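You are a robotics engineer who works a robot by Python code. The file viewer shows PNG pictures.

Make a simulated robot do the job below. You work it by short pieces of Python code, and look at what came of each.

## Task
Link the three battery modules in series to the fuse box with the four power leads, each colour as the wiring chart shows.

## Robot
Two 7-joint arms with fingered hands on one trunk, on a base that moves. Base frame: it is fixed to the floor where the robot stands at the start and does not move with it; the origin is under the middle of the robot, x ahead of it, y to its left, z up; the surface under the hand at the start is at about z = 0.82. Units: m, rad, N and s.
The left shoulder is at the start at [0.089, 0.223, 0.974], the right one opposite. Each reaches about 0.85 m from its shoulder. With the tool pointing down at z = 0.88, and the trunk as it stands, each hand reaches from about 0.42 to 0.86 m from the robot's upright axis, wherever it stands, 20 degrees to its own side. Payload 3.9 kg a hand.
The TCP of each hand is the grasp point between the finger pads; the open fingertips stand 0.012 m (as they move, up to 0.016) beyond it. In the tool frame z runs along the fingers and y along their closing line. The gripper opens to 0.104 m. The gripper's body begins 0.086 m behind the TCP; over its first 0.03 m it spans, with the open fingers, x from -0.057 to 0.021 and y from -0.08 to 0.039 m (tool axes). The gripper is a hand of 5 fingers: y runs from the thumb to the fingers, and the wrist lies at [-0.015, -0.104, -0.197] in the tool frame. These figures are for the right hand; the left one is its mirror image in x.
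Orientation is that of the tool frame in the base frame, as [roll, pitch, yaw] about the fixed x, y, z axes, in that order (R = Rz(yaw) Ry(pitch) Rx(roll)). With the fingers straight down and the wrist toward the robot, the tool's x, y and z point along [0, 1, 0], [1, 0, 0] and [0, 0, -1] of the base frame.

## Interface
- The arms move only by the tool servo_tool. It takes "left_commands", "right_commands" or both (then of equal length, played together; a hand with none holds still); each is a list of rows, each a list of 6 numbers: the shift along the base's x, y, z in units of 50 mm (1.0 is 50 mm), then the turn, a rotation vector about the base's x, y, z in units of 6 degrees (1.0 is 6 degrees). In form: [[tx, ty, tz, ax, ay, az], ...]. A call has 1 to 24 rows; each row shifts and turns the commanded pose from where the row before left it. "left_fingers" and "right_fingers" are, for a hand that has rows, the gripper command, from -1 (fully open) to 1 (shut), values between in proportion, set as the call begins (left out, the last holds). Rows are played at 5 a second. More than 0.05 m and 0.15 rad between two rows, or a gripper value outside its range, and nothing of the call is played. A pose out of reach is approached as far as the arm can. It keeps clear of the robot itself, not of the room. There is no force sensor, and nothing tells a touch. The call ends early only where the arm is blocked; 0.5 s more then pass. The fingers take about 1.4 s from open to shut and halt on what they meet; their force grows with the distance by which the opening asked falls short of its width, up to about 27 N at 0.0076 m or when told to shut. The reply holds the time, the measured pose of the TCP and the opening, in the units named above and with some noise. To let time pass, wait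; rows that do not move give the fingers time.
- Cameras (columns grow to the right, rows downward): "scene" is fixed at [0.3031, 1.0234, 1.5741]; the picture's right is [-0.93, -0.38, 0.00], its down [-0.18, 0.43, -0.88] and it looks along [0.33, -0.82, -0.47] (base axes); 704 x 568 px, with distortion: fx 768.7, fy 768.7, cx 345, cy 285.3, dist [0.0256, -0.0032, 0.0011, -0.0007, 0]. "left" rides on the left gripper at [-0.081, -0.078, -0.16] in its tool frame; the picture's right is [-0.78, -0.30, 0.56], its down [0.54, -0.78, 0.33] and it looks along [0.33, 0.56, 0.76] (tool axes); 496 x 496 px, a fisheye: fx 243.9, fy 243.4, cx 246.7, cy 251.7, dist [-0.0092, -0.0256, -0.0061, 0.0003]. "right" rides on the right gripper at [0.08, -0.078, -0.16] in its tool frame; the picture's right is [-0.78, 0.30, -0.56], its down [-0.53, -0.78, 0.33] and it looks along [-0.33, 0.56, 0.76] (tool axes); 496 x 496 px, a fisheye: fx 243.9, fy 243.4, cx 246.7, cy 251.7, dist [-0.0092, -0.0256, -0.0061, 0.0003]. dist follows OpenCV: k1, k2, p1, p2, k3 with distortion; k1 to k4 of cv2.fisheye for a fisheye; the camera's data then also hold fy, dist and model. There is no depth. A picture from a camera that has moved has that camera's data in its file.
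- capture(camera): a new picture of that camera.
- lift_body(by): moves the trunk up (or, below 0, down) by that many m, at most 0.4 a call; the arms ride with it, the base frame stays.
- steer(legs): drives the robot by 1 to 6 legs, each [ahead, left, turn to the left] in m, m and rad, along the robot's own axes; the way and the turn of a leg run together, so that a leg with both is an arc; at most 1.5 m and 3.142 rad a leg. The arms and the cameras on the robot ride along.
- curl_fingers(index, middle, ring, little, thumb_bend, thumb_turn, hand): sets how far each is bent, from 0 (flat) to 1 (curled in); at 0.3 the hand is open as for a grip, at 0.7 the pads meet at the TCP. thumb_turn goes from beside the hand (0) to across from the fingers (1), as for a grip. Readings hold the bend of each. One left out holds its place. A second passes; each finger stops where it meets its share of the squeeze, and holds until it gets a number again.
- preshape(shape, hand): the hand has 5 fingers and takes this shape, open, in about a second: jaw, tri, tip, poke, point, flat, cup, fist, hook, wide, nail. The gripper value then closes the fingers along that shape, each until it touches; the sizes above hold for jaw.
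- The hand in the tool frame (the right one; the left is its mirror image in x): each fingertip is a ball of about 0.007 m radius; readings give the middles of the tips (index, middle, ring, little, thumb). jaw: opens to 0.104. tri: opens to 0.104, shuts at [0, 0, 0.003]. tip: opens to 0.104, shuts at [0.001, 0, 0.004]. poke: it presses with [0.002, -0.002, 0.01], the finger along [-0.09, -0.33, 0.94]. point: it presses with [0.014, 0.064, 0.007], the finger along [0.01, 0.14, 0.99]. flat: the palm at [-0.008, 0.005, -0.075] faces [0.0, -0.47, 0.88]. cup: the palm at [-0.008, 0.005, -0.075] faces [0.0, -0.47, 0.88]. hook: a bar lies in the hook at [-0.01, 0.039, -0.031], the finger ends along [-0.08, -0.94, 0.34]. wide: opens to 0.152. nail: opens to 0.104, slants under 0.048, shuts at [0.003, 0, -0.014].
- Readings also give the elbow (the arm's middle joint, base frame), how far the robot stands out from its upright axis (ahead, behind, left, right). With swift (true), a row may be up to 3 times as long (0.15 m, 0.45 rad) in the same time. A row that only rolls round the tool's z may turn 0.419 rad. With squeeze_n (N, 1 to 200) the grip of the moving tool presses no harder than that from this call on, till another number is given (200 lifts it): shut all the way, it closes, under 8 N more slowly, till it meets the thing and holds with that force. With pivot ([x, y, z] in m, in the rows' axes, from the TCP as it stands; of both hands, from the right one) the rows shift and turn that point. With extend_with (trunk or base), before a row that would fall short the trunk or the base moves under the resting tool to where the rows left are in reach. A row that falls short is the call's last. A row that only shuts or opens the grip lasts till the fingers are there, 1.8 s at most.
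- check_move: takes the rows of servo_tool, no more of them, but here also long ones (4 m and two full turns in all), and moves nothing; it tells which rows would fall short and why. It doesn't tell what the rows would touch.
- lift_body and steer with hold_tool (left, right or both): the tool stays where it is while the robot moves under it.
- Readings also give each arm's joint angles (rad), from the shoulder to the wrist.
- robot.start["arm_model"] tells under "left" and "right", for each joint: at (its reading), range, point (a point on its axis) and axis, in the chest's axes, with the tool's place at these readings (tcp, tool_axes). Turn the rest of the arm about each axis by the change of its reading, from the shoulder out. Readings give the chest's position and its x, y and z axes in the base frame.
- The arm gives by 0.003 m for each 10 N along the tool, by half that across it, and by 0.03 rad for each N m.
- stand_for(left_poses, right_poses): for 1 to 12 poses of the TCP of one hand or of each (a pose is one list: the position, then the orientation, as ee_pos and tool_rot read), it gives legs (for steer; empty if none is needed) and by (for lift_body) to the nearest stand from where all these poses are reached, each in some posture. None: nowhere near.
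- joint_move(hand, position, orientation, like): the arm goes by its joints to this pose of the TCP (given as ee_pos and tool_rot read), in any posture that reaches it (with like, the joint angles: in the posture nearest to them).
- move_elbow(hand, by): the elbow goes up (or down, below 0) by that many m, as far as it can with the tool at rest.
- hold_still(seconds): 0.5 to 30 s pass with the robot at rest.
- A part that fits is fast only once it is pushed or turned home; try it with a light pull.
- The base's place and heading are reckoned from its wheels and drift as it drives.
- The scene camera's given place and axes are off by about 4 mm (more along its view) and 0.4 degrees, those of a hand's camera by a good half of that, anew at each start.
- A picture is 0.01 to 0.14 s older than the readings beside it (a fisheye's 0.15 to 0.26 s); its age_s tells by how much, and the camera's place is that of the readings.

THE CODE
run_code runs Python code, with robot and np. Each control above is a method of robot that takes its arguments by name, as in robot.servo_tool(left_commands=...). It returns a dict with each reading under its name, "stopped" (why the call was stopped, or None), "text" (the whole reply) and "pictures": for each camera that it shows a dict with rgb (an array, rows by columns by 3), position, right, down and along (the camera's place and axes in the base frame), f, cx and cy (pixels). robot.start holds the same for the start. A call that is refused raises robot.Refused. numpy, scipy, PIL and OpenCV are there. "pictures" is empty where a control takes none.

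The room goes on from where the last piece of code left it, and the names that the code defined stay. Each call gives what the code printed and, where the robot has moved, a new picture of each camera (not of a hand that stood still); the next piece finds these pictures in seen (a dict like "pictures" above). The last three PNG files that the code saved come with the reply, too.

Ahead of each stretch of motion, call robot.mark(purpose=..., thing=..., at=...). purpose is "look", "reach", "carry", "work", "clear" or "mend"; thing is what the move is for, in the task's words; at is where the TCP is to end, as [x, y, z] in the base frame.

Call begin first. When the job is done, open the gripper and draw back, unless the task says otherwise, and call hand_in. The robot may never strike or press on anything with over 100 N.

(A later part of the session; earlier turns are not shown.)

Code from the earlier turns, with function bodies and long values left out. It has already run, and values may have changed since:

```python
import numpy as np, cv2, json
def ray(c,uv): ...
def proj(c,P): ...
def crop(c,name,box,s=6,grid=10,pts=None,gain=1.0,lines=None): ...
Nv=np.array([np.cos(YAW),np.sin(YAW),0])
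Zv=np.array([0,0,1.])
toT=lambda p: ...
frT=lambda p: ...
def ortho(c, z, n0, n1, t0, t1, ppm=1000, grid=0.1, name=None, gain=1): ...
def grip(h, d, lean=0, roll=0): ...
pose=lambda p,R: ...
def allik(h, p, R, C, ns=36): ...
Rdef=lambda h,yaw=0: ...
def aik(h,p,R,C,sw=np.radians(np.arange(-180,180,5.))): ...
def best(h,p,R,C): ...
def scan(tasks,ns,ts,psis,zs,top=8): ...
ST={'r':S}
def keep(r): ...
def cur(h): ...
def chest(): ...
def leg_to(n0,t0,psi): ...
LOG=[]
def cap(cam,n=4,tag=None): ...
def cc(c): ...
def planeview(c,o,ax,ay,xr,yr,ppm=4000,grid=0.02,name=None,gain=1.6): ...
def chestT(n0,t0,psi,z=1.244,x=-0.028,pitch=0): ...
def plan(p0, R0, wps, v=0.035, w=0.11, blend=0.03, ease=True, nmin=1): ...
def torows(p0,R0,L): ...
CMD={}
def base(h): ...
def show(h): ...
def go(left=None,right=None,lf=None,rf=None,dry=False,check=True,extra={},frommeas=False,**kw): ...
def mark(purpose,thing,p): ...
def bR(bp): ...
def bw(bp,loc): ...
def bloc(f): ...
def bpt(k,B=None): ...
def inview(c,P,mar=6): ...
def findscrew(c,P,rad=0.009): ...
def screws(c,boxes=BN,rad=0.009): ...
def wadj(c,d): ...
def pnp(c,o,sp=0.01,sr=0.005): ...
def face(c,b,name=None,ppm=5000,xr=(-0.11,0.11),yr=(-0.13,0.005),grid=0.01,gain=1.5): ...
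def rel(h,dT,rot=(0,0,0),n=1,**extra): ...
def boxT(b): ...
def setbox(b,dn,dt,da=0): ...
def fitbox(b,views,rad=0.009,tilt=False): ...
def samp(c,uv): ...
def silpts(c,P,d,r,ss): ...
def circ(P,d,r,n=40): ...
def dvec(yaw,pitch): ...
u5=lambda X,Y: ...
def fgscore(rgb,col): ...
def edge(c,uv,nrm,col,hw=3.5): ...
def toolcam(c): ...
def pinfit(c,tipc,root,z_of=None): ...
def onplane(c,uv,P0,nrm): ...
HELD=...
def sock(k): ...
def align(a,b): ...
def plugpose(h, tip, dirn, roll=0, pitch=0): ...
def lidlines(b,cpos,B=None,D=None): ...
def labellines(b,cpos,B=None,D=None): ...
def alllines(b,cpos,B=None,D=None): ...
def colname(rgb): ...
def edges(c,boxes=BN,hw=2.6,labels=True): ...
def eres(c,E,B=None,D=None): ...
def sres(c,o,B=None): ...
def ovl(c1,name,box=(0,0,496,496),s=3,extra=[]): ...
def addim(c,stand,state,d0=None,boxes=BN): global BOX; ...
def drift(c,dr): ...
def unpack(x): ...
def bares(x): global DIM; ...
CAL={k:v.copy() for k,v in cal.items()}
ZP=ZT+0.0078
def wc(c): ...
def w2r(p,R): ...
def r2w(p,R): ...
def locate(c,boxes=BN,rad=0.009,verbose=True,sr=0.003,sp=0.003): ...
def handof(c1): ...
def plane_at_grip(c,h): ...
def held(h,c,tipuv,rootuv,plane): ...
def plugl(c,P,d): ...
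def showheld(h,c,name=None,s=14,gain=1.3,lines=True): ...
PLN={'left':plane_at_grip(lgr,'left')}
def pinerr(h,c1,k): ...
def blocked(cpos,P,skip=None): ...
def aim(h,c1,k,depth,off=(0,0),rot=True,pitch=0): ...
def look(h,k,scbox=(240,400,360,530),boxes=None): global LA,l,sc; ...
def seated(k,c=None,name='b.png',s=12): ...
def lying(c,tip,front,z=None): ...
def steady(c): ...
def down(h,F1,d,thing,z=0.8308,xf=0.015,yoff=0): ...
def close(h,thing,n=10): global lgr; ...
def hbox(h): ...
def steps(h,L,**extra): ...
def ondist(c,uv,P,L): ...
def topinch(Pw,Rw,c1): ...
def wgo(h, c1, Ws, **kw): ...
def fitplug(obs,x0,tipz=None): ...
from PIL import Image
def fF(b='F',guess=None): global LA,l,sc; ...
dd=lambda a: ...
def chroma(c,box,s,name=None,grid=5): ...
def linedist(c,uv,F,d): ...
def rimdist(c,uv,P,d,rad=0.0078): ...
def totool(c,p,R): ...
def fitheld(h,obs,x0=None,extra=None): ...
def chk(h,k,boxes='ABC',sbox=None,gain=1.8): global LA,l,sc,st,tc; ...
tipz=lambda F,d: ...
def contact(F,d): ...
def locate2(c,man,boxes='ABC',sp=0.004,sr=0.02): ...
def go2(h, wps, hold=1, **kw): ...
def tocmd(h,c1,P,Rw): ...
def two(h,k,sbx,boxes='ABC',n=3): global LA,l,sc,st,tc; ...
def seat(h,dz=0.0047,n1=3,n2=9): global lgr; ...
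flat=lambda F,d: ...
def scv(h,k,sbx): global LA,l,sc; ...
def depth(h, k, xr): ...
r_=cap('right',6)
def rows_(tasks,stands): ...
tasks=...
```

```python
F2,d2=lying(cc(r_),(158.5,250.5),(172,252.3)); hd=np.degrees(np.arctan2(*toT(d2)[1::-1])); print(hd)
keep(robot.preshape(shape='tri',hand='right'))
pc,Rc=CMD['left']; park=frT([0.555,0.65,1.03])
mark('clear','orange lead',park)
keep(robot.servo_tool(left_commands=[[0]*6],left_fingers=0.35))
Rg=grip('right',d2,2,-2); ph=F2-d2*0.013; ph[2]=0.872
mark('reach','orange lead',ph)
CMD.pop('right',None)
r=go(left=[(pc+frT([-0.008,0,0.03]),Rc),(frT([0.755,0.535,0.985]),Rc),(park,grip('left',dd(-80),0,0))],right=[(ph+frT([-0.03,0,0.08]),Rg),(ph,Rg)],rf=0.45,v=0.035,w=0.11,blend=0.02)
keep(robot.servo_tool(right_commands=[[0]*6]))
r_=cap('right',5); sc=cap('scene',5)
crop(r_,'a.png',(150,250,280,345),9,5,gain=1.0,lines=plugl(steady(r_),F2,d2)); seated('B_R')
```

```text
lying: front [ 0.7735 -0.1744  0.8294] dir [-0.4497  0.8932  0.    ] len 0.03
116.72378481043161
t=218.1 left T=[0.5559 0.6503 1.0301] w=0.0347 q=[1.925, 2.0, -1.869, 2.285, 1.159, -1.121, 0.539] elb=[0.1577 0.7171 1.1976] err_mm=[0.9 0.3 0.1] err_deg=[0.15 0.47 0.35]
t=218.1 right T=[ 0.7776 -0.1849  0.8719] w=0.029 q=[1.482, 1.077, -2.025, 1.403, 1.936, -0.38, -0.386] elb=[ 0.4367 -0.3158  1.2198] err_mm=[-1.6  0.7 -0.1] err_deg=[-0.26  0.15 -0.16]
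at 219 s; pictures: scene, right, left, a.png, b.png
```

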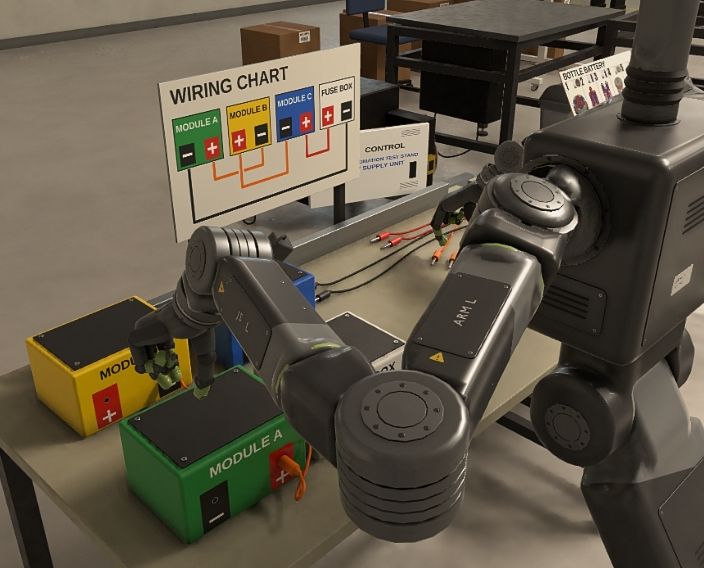

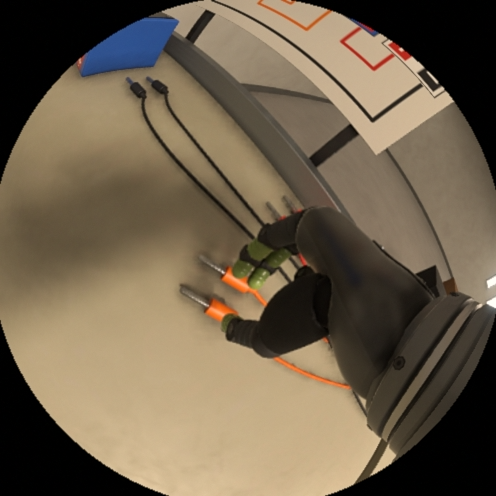

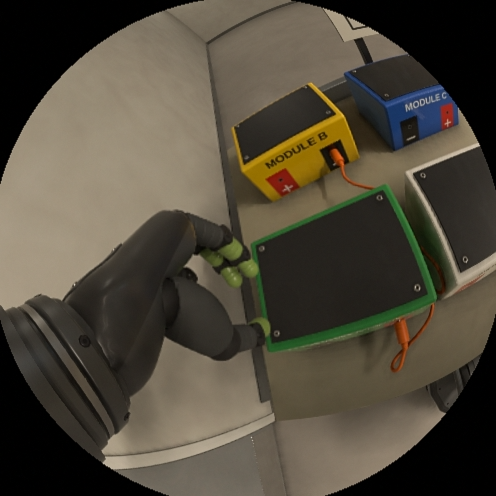

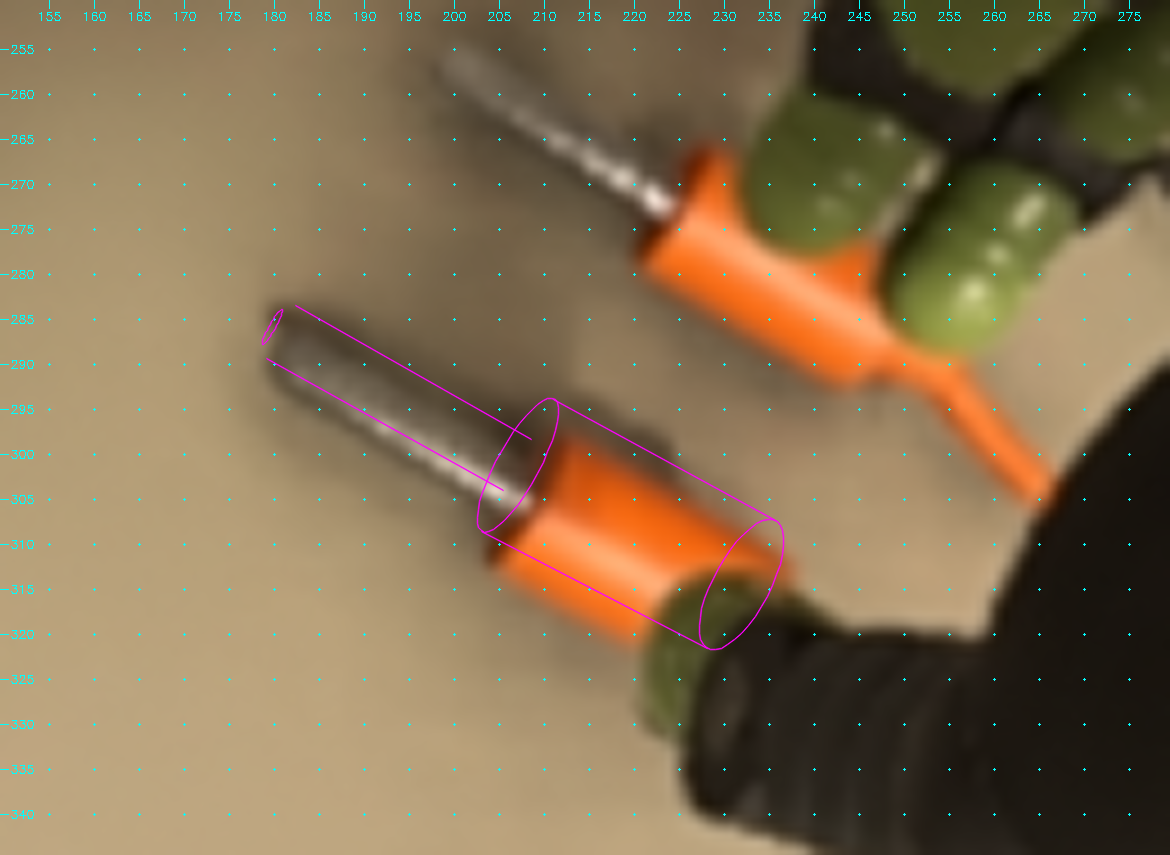

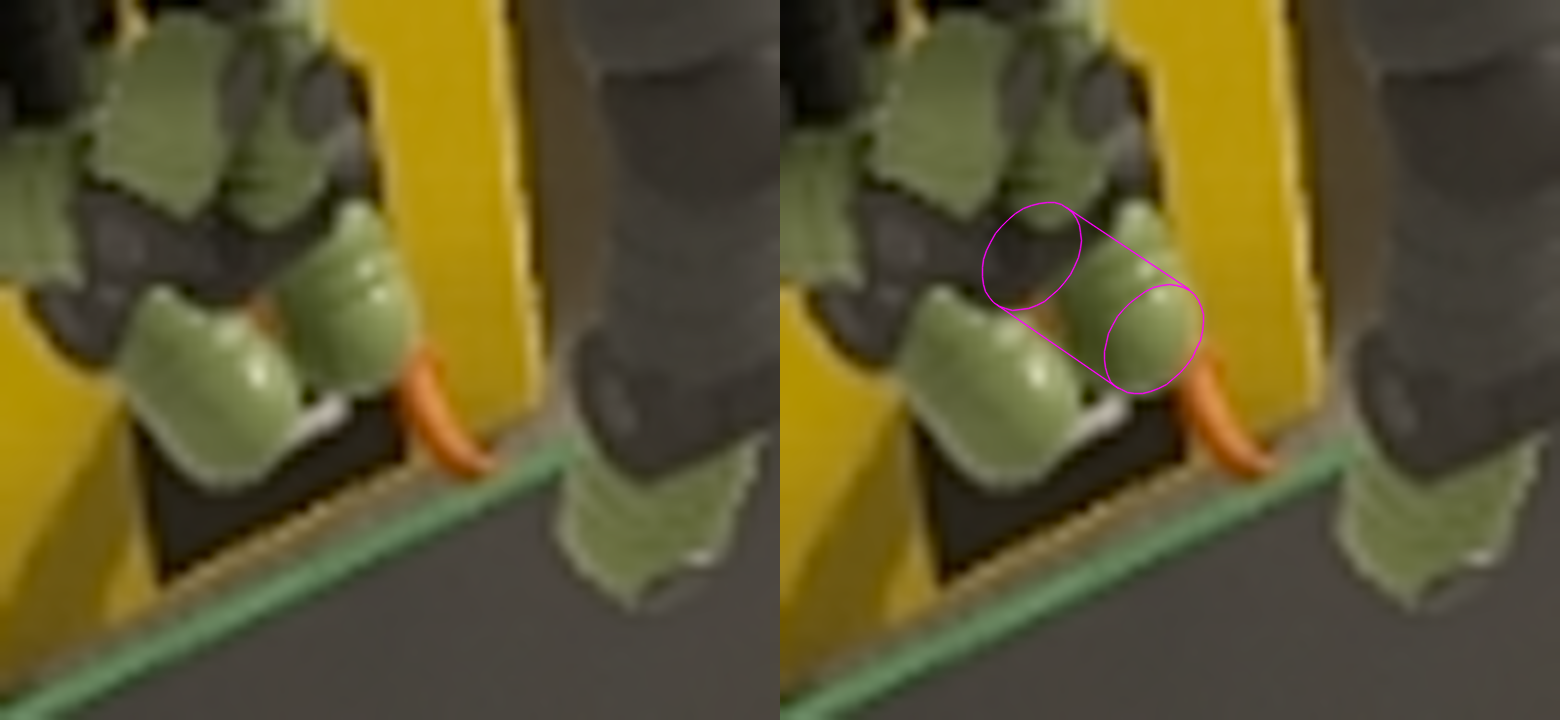

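```python
l=cap('left',6); LA=locate(l,'ABCF',sp=0.003,sr=0.004)
ims=[]
for k in ('B_R','A_R'):
    s0,a0=sock(k); u=proj(LA,s0-a0*0.014); bx=(u[0]-22,u[1]-22,u[0]+22,u[1]+22)
    ims.append(np.hstack([crop(l,None,bx,13,0,gain=1.4),crop(l,None,bx,13,0,gain=1.4,lines=plugl(LA,s0,a0)[4:6])]))
Image.fromarray(np.vstack(ims)).save('a.png')
# right view against the left view of the same opening, warped through the two calibrations at the fingertips' depth
def warpLR(cl,cr,box,s=8,z=0.004):
    tl,tr=toolcam(cl),toolcam(cr); x0,y0,x1,y1=box
    uu,vv=np.meshgrid(np.arange(x0,x1),np.arange(y0,y1)); D=ray(tr,np.c_[uu.ravel(),vv.ravel()]); k=(z-tr['position'][2])/D[:,2]
    P=tr['position']+D*k[:,None]; P[:,0]*=-1; uv=proj(tl,P).reshape(*uu.shape,2).astype(np.float32)
    return cv2.remap(cl['rgb'].astype(np.float32),uv[...,0],uv[...,1],cv2.INTER_CUBIC)
bx=(205,240,295,345); print(r_['st']['right_fingertips'],LOG[15]['st']['left_fingertips'],LOG[42]['st']['left_fingertips'])
wl=warpLR(LOG[17],r_,bx); a=crop(r_,None,bx,8,10,gain=1.5); full=r_['rgb'].copy(); full[bx[1]:bx[3],bx[0]:bx[2]]=wl; b=crop(full,None,bx,8,10,gain=1.0)
Image.fromarray(np.hstack([a,b])).save('b.png')
```

```text
left 12 screws 155 edge pts; shift [-0.6 -0.1 -0.4] turn [-0.01 -0.02 -0.07] res 0.68 0.1
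[[0.0098, 0.0226, 0.0036], [-0.0072, 0.0211, 0.0041], [-0.0249, -0.0067, -0.0547], [-0.0362, -0.0078, -0.0608], [0.0003, -0.022, 0.0028]] [[-0.009, 0.0216, 0.0046], [0.0083, 0.0219, 0.004], [0.0248, -0.0073, -0.0549], [0.0374, -0.0081, -0.0619], [0.0, -0.0228, 0.0029]] [[-0.0087, 0.0219, 0.0044], [0.0091, 0.022, 0.0023], [0.0253, -0.007, -0.0559], [0.0365, -0.0077, -0.0619], [-0.0001, -0.0232, 0.0033]]
at 219 s; pictures: a.png, b.png
```

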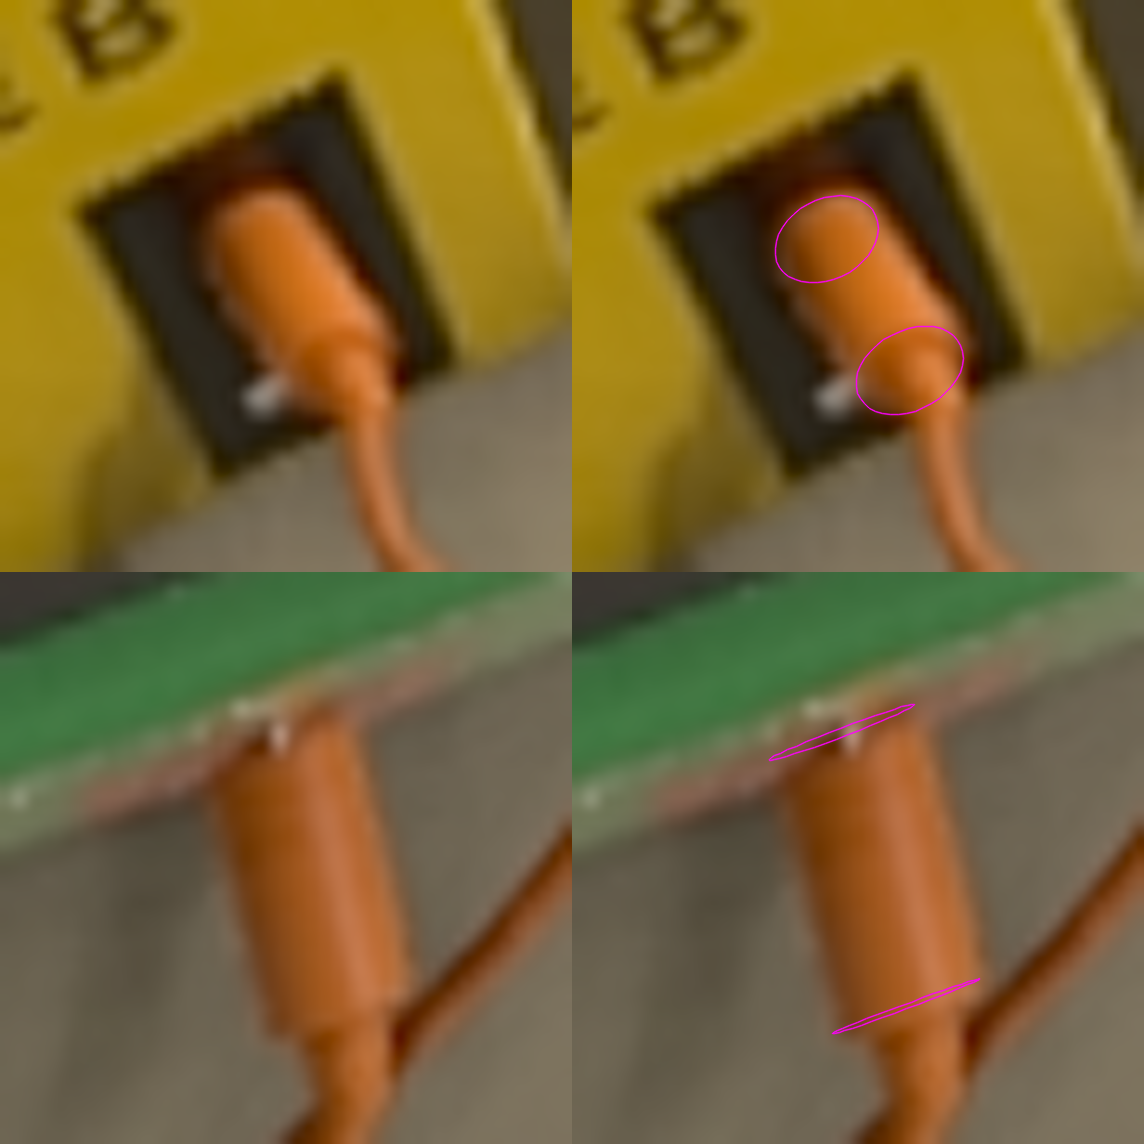

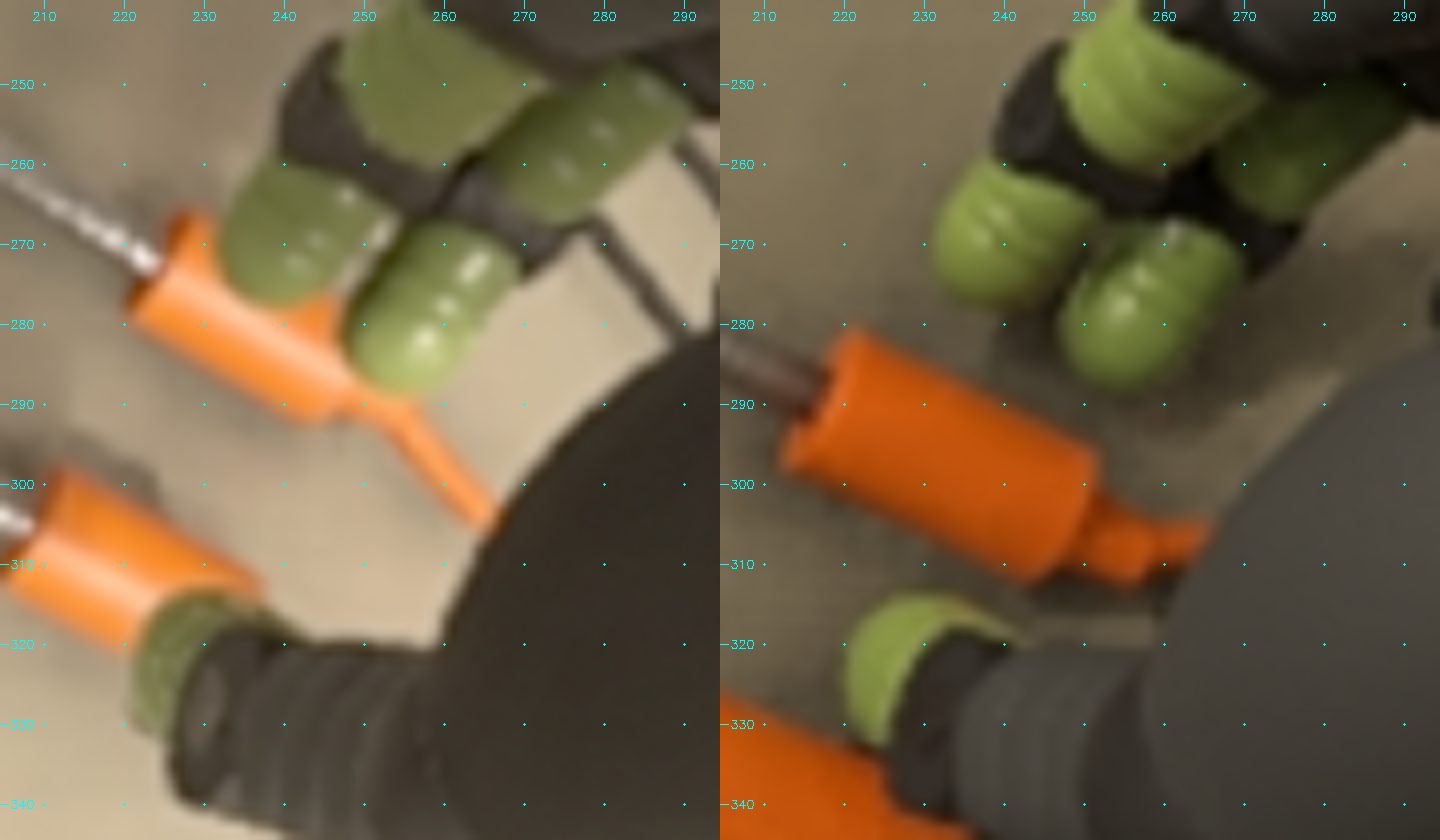

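```python
rs=steady(r_); F2,d2=lying(rs,(179.5,287.3),(208.3,304.8)); print(np.degrees(np.arctan2(*toT(d2)[1::-1])))
crop(r_,'b.png',(170,270,250,330),12,5,lines=plugl(rs,F2,d2))
def down2(h,F,d,thing,z=0.8333,xf=0.0135,yoff=0.001,lean=2):
    Rg=grip(h,d,lean,2 if h=='left' else -2); pg=F-d*xf+Rg[:,1]*yoff; pg[2]=z
    mark('reach',thing,pg); go2(h,[(pg+Zv*0.02,Rg),(pg,Rg)],v=0.012,blend=0.008,hold=2)
    c=cap(h,3); print('z',toT(handof(steady(c))[0])); crop(c,'a.png',(215,262,310,330) if h=='left' else (180,262,275,330),12,5,gain=1.3,lines=plugl(steady(c),F,d)); return c
r_=down2('right',F2,d2,'orange lead')
```

```text
lying: front [ 0.7721 -0.1773  0.8294] dir [-0.414   0.9103  0.    ] len 0.0312
114.45580657518254
t=220.4 right T=[ 0.778  -0.1864  0.8358] w=0.0292 q=[1.379, 1.038, -2.004, 1.342, 1.943, -0.298, -0.389] elb=[ 0.4452 -0.3097  1.2003] err_mm=[-0.2  1.8  2.5] err_deg=[-0.12 -0.28 -0.09]
z [ 0.7776 -0.1865  0.8364]
at 221 s; pictures: scene, right, b.png, a.png
```

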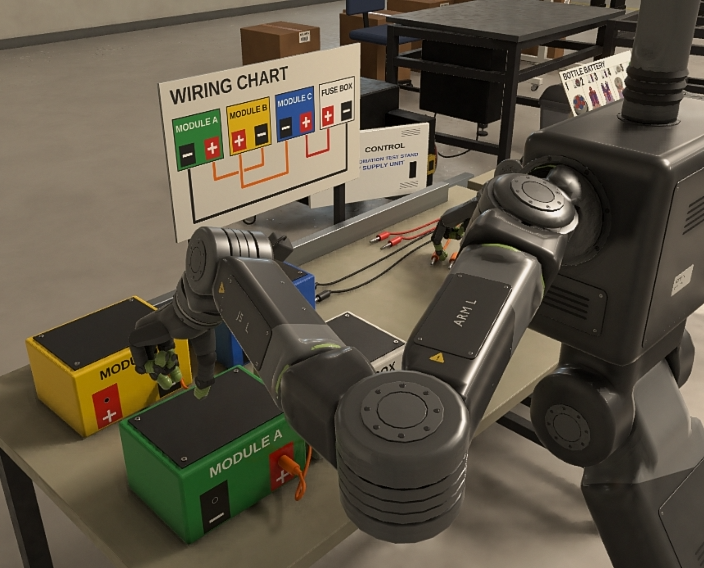

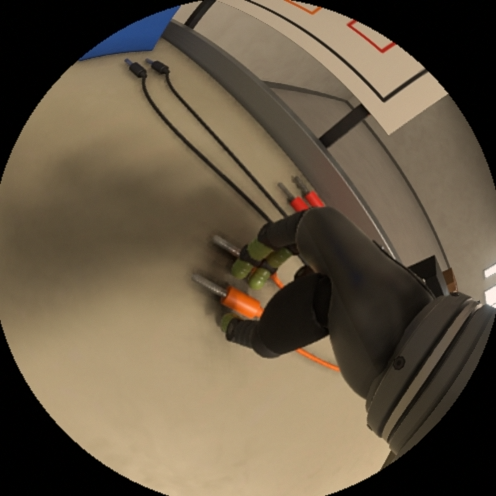

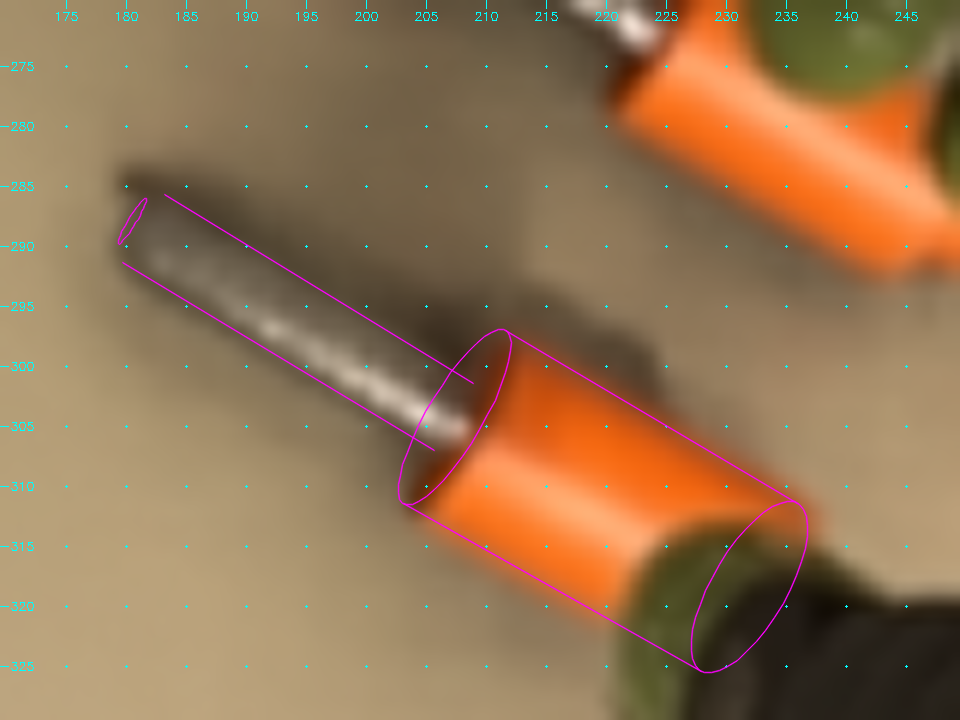

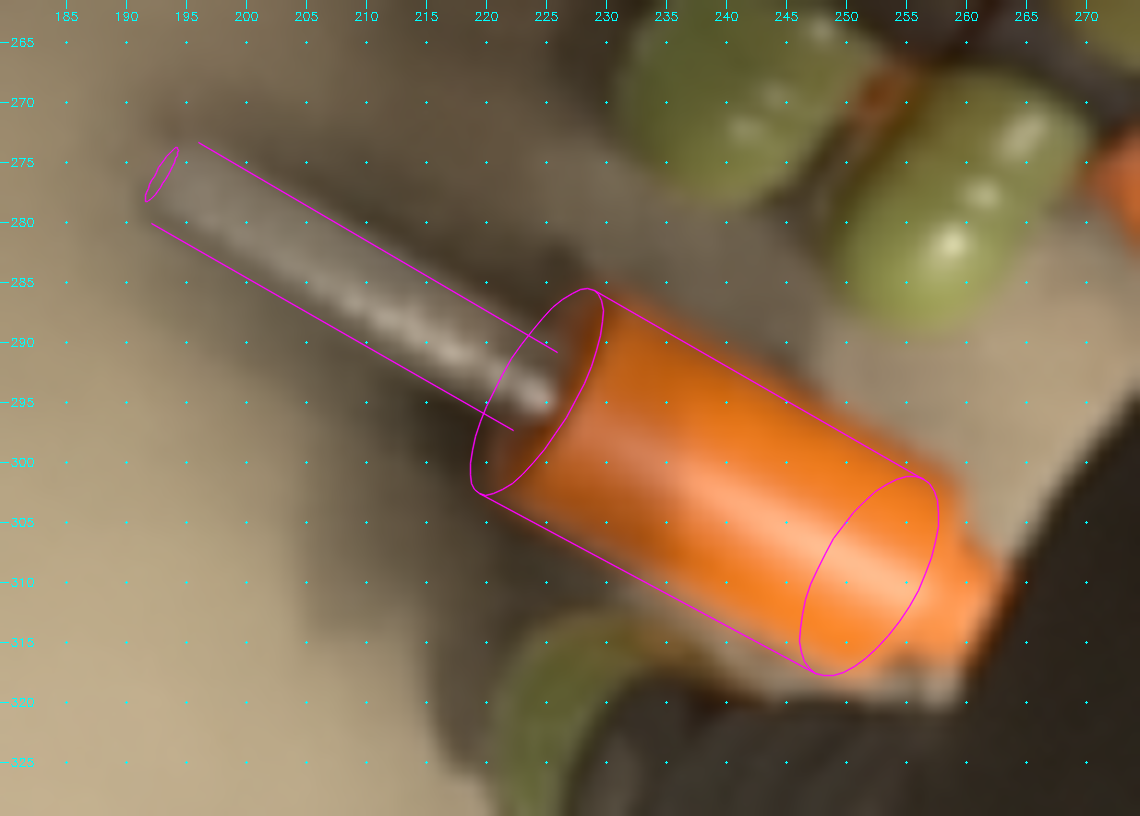

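```python
tc=toolcam(r_); pl=plane_at_grip(r_,'right')
print('front',onplane(tc,(225.5,294.5),*pl),'tip',onplane(tc,(192,275.5),*pl),'rear',onplane(tc,(254,309.7),*pl),'far plug',onplane(tc,(238,252),*pl),onplane(tc,(214,237),*pl))
steps('right',[-d2*0.0025,Zv*0,Zv*0],right_fingers=0.56)
r_=cap('right',4); print('z',toT(handof(steady(r_))[0]),ST['r']['right_fingertips'])
bx=(180,255,285,335); wl=warpLR(LOG[22],r_,bx); a=crop(r_,None,bx,9,5,gain=1.3); full=r_['rgb'].copy(); full[bx[1]:bx[3],bx[0]:bx[2]]=wl; b=crop(full,None,bx,9,5,gain=1.3)
Image.fromarray(np.vstack([a,b])).save('b.png')
```

```text
front [ 0.0103 -0.0012  0.0073] tip [ 0.0414 -0.0016  0.0082] rear [-0.0185 -0.0007  0.0064] far plug [0.0133 0.0411 0.009 ] [0.0387 0.0405 0.0097]
t=222.1 right T=[ 0.779  -0.1874  0.8348] w=0.0194 q=[1.37, 1.038, -1.991, 1.332, 1.955, -0.309, -0.405] elb=[ 0.443  -0.3099  1.1975] err_mm=[-0.2  3.   1.5] err_deg=[-0.18  0.13 -0.13]
z [ 0.7789 -0.1882  0.8343] [[0.0084, 0.0191, 0.0035], [-0.0076, 0.0189, 0.005], [-0.0245, -0.0068, -0.0559], [-0.0353, -0.0084, -0.0631], [-0.0012, -0.0219, 0.0035]]
at 222 s; pictures: scene, right, b.png
```

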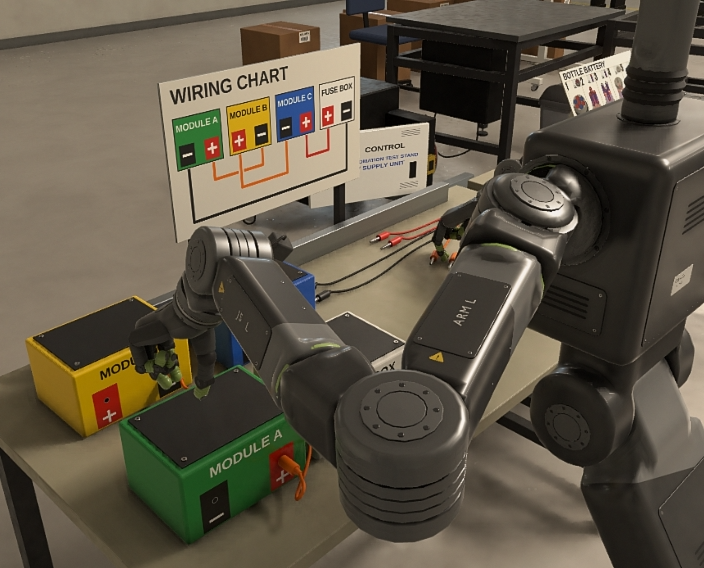

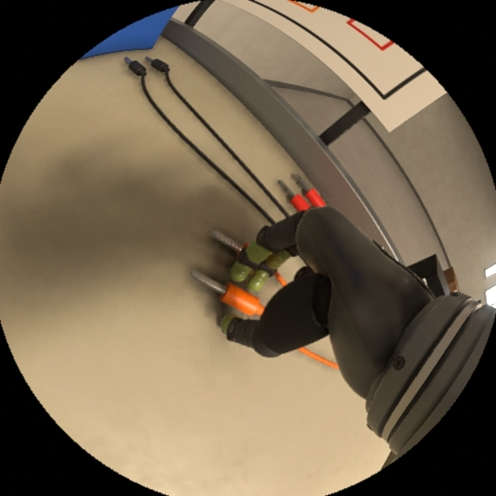

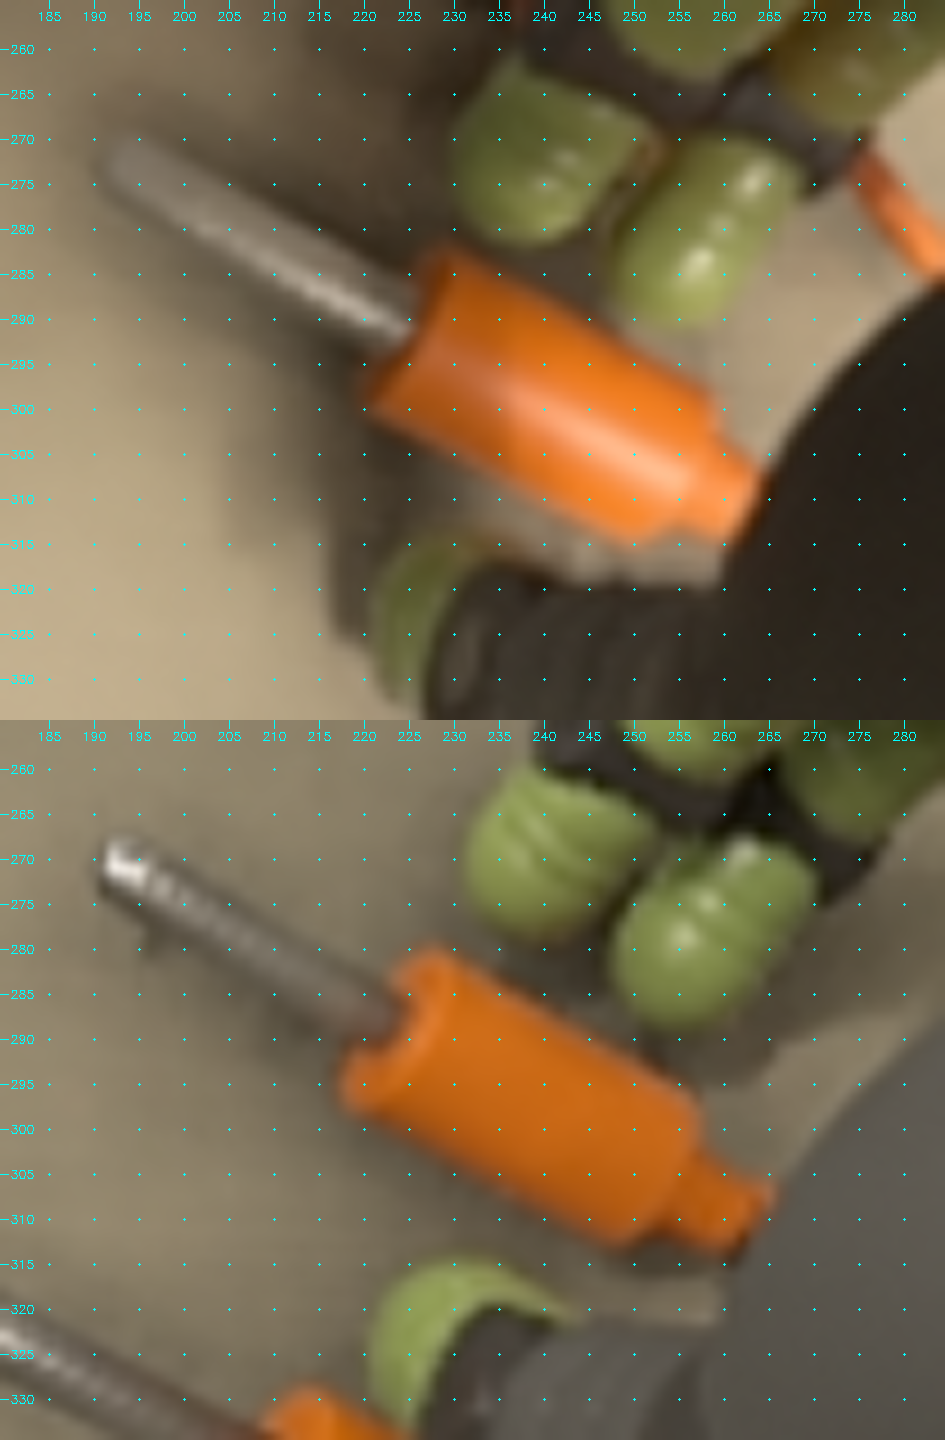

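```python
steps('right',[frT([0,0.0015,0])],right_fingers=1.0,squeeze_n=3); print(np.array(ST['r']['right_fingertips'])[[0,1,4]].tolist())
steps('right',[-Zv*0.001,Zv*0,Zv*0],right_fingers=1.0,squeeze_n=9); print(np.array(ST['r']['right_fingertips'])[[0,1,4]].tolist())
lgr=cap('right',3); PLN['right']=plane_at_grip(lgr,'right'); print(PLN['right'])
def cmpR(c,ref,name='b.png'):
    bx=(180,258,285,330); wl=warpLR(LOG[ref],c,bx); a=crop(c,None,bx,10,5,gain=1.4); full=c['rgb'].copy(); full[bx[1]:bx[3],bx[0]:bx[2]]=wl; b=crop(full,None,bx,10,5,gain=1.3)
    Image.fromarray(np.vstack([a,b])).save(name)
cmpR(lgr,23)
```

```text
t=223.1 right T=[ 0.7797 -0.187   0.8344] w=0.0115 q=[1.377, 1.037, -2.0, 1.339, 1.944, -0.305, -0.391] elb=[ 0.4429 -0.3093  1.2012] err_mm=[0.6 2.  1.1] err_deg=[-0.13  0.02 -0.14]
[[0.0093, 0.0131, 0.004], [-0.0082, 0.013, 0.0041], [0.0001, -0.0152, 0.0027]]
t=224.2 right T=[ 0.7777 -0.1868  0.8334] w=0.0133 q=[1.374, 1.037, -1.998, 1.337, 1.946, -0.305, -0.393] elb=[ 0.4429 -0.3093  1.2012] err_mm=[-1.5  2.2  1.1] err_deg=[-0.13  0.02 -0.14]
[[0.009, 0.012, 0.0045], [-0.0082, 0.013, 0.0041], [-0.0003, -0.0136, 0.0015]]
(array([-0.0001, -0.0001,  0.0042]), array([ 0.033 ,  0.0336, -0.9989]))
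at 224 s; pictures: scene, right, b.png
```

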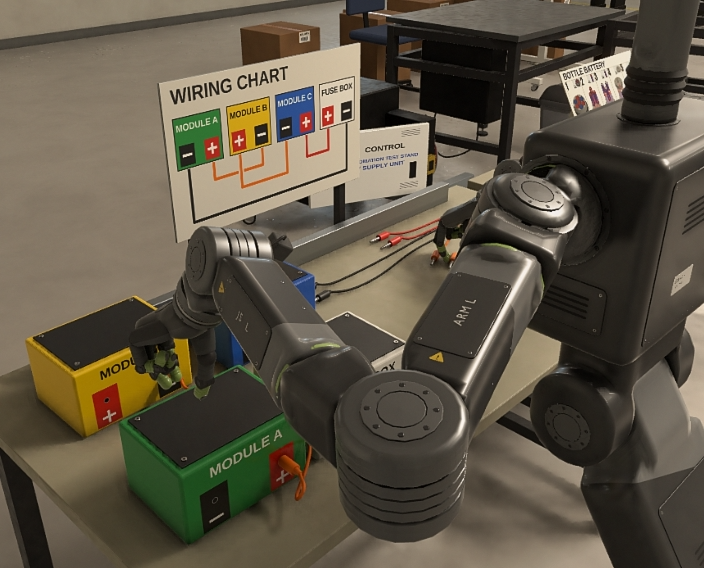

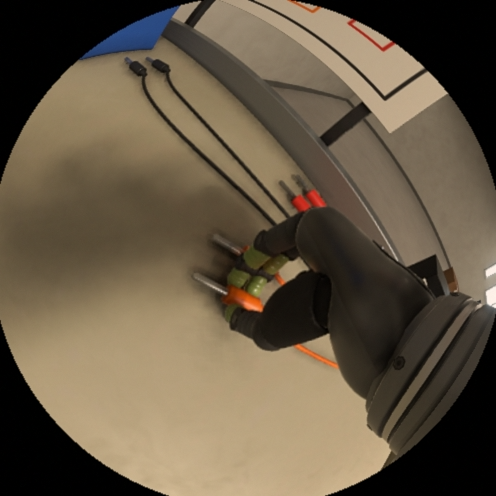

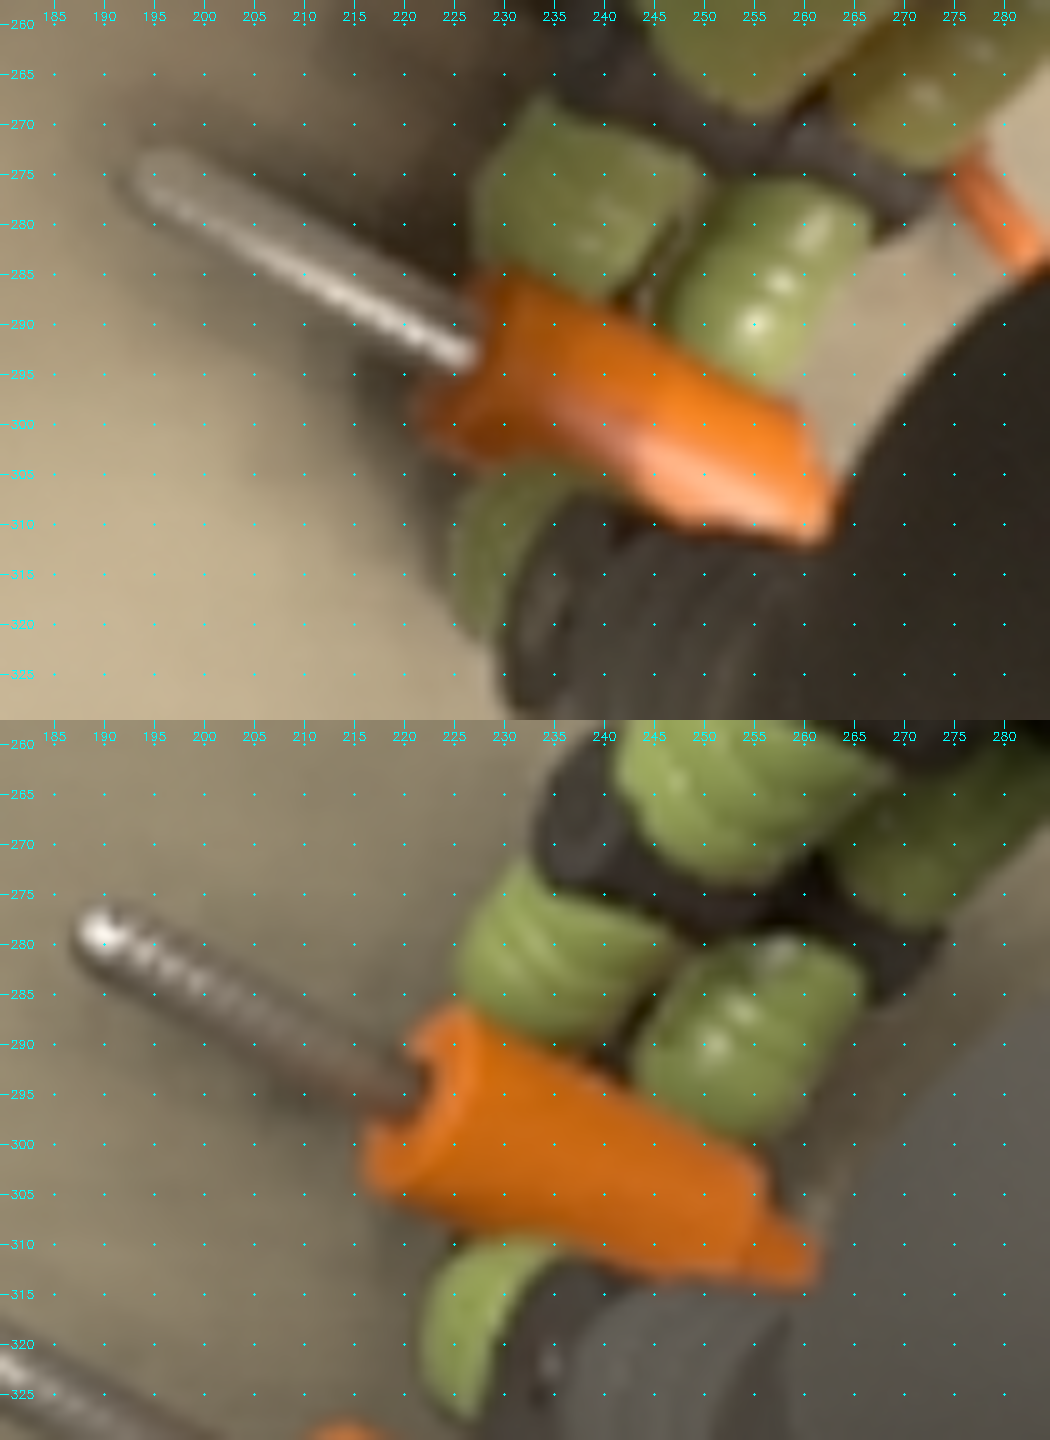

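```python
pc,Rc=CMD['right']
R1=grip('right',dd(100),2,0); R2=grip('right',dd(35),3,15); pe=frT([0.735,0.09,0.975])
mark('carry','orange lead',pe)
r=go(right=[(pc+Zv*0.025,Rc),(frT([0.725,-0.06,0.88]),R1),(pe,R2)],v=0.028,w=0.10,blend=0.025)
keep(robot.servo_tool(right_commands=[[0]*6]))
r_=cap('right',4); sc=cap('scene',3); print(ST['r']['right_fingertips'])
bx=(180,258,285,330); Image.fromarray(np.vstack([crop(lgr,None,bx,10,5,gain=1.4),crop(r_,None,bx,10,5,gain=1.4)])).save('a.png')
RA=locate(r_,'ABCF',sp=0.004,sr=0.006)
```

```text
t=229.2 right T=[0.7354 0.0918 0.9765] w=0.0136 q=[1.538, 0.45, -1.67, 1.693, 1.19, -1.655, 2.231] elb=[ 0.569  -0.1626  1.2288] err_mm=[0.4 1.8 1.5] err_deg=[-0.09  0.18  0.01]
[[0.009, 0.012, 0.0045], [-0.0092, 0.0128, 0.0032], [-0.0256, -0.0046, -0.0658], [-0.0373, -0.006, -0.0705], [0.0004, -0.014, 0.0033]]
right 3 screws 21 edge pts; shift [-2.   0.  -2.2] turn [-0.02 -0.04  0.11] res 0.24 0.15
at 230 s; pictures: scene, right, a.png
```

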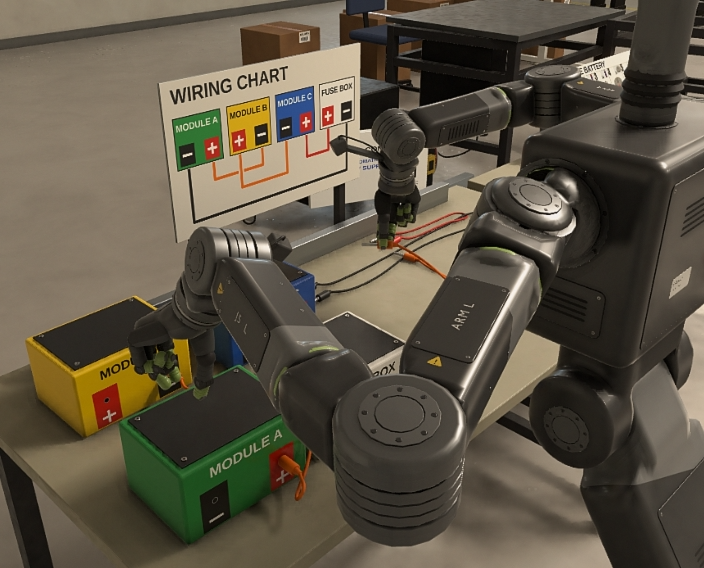

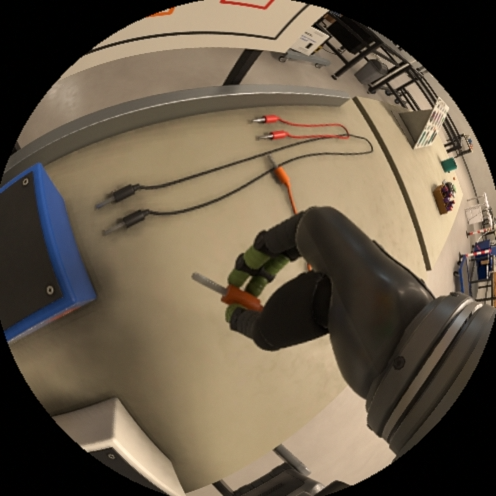

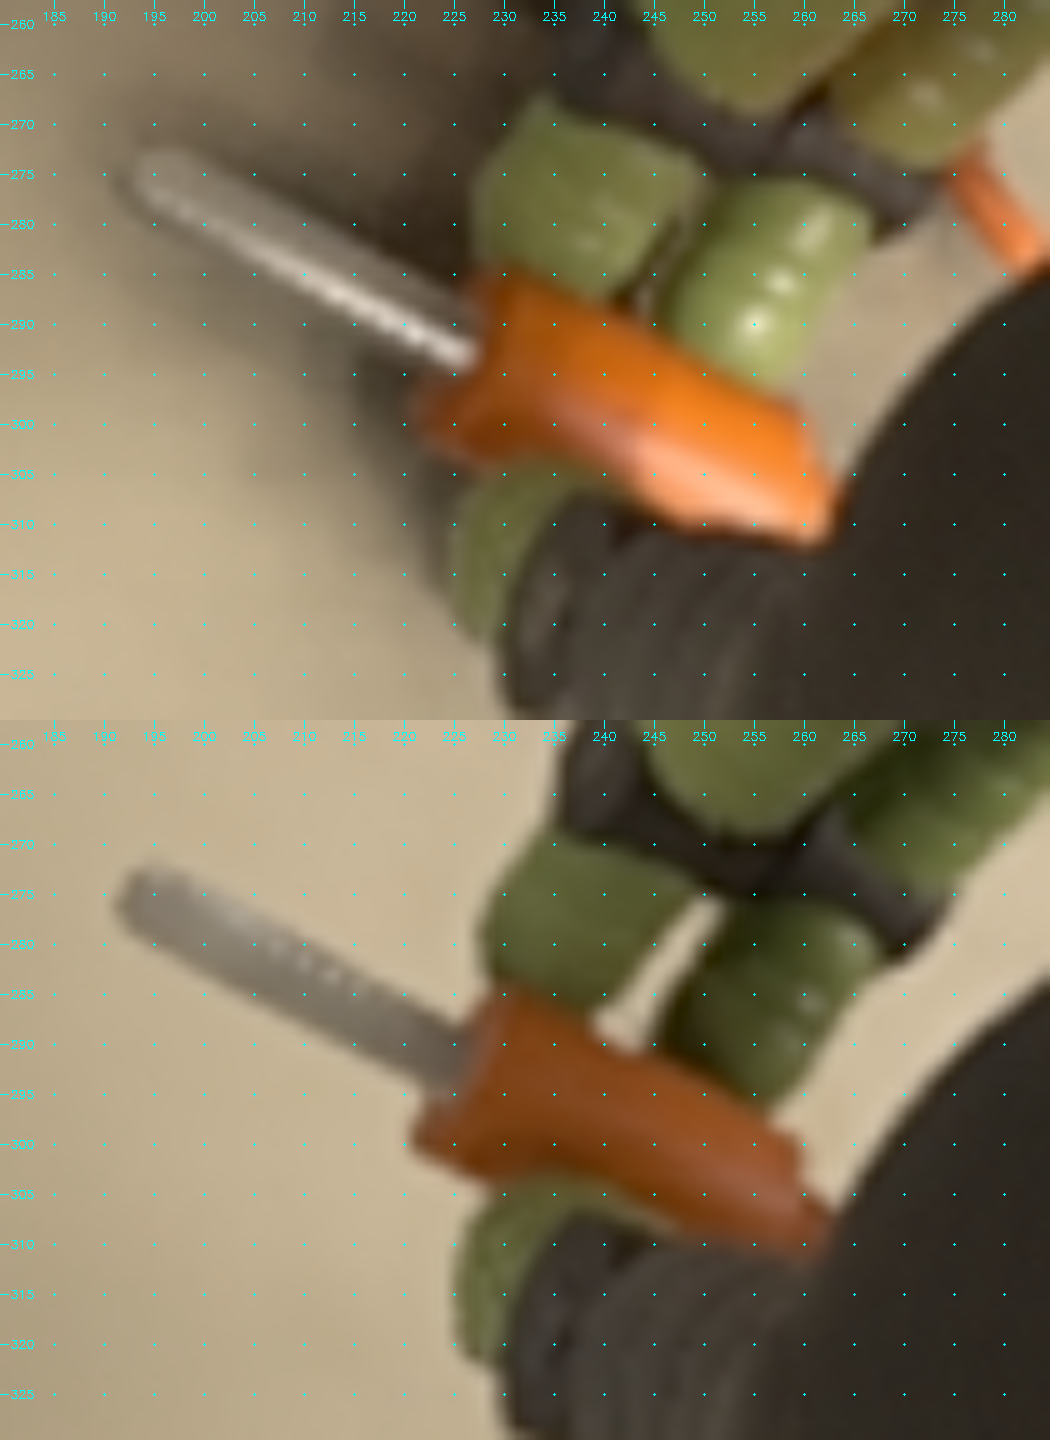

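```python
sc=cap('scene',8); p,R=handof(RA); print(toT(p)); tc=toolcam(r_); st=totool(cc(sc),p,R)
HELD['right']=dict(F=np.array([0.0115,-0.001,0.003]),d=np.array([1.0,0,0]))
ohR=[(tc,'tip',(191.6,274.3),0.6),(tc,'root',(225.6,292.3),0.7),(tc,'body',(231,284.2),0.4),(tc,'body',(242,289.8),0.4),(tc,'body',(258.5,298),0.4),(tc,'body',(222.5,301.7),0.4),(tc,'body',(227.5,304),0.4),(tc,'frim',(226.3,286.3),0.5),(tc,'frim',(221,298),0.5),(tc,'rrim',(259.8,302),0.6),(tc,'pin',(198,272.8),0.4),(tc,'pin',(223,286.7),0.4),(tc,'pin',(195,280.3),0.4),(tc,'pin',(220,294),0.4)]
ft=np.array(ST['r']['right_fingertips'])[[0,1,4]]
pl=(PLN['right'][0]-np.array([0,0,0.0015]),PLN['right'][1])
H=fitheld('right',ohR,extra=lambda F,d:flat(F,d)+contact(F,d)); HELD['right']=H
for tp in ft:
    v=tp-H['F']; print((v@H['d']*1000).round(1),((v-H['d']*(v@H['d']))*1000).round(1),end=' | ')
u=proj(st,H['F']); sbx=(u[0]-22,u[1]-16,u[0]+28,u[1]+16)
Image.fromarray(np.vstack([crop(sc,None,sbx,22,5,gain=1.5),crop(sc,None,sbx,22,5,gain=1.5,lines=plugl(st,H['F'],H['d']))])).save('b.png')
crop(r_,'a.png',(180,258,285,330),11,5,gain=1.4,lines=plugl(tc,H['F'],H['d']))
ortho(RA,ZP,0.55,1.03,-0.58,0.25,1300,0.1,'c.png',gain=1.2)
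```

```text
[0.7388 0.0908 0.9748]
F [12.8774 -1.3488  3.1134] d [ 0.997  -0.0233  0.0744] pitch 4.3 tip [41.7892 -2.0233  5.2708] sd [0.3632 0.5979 1.266 ] res [ 1.9  0.7 -0.3 -0.3 -0.8 -0.3  0.7 -0.2 -0.6  0.9  1.4  0.8  0.6 -0.4 -0.4  0.8  0.  -1.2 -0.4  0.4]
-4.1 [ 0.2 13.3  1.7] | -22.3 [ 0.2 13.6  1.7] | -12.1 [ -0.4 -12.9   1.1] |
at 230 s; pictures: b.png, a.png, c.png
```

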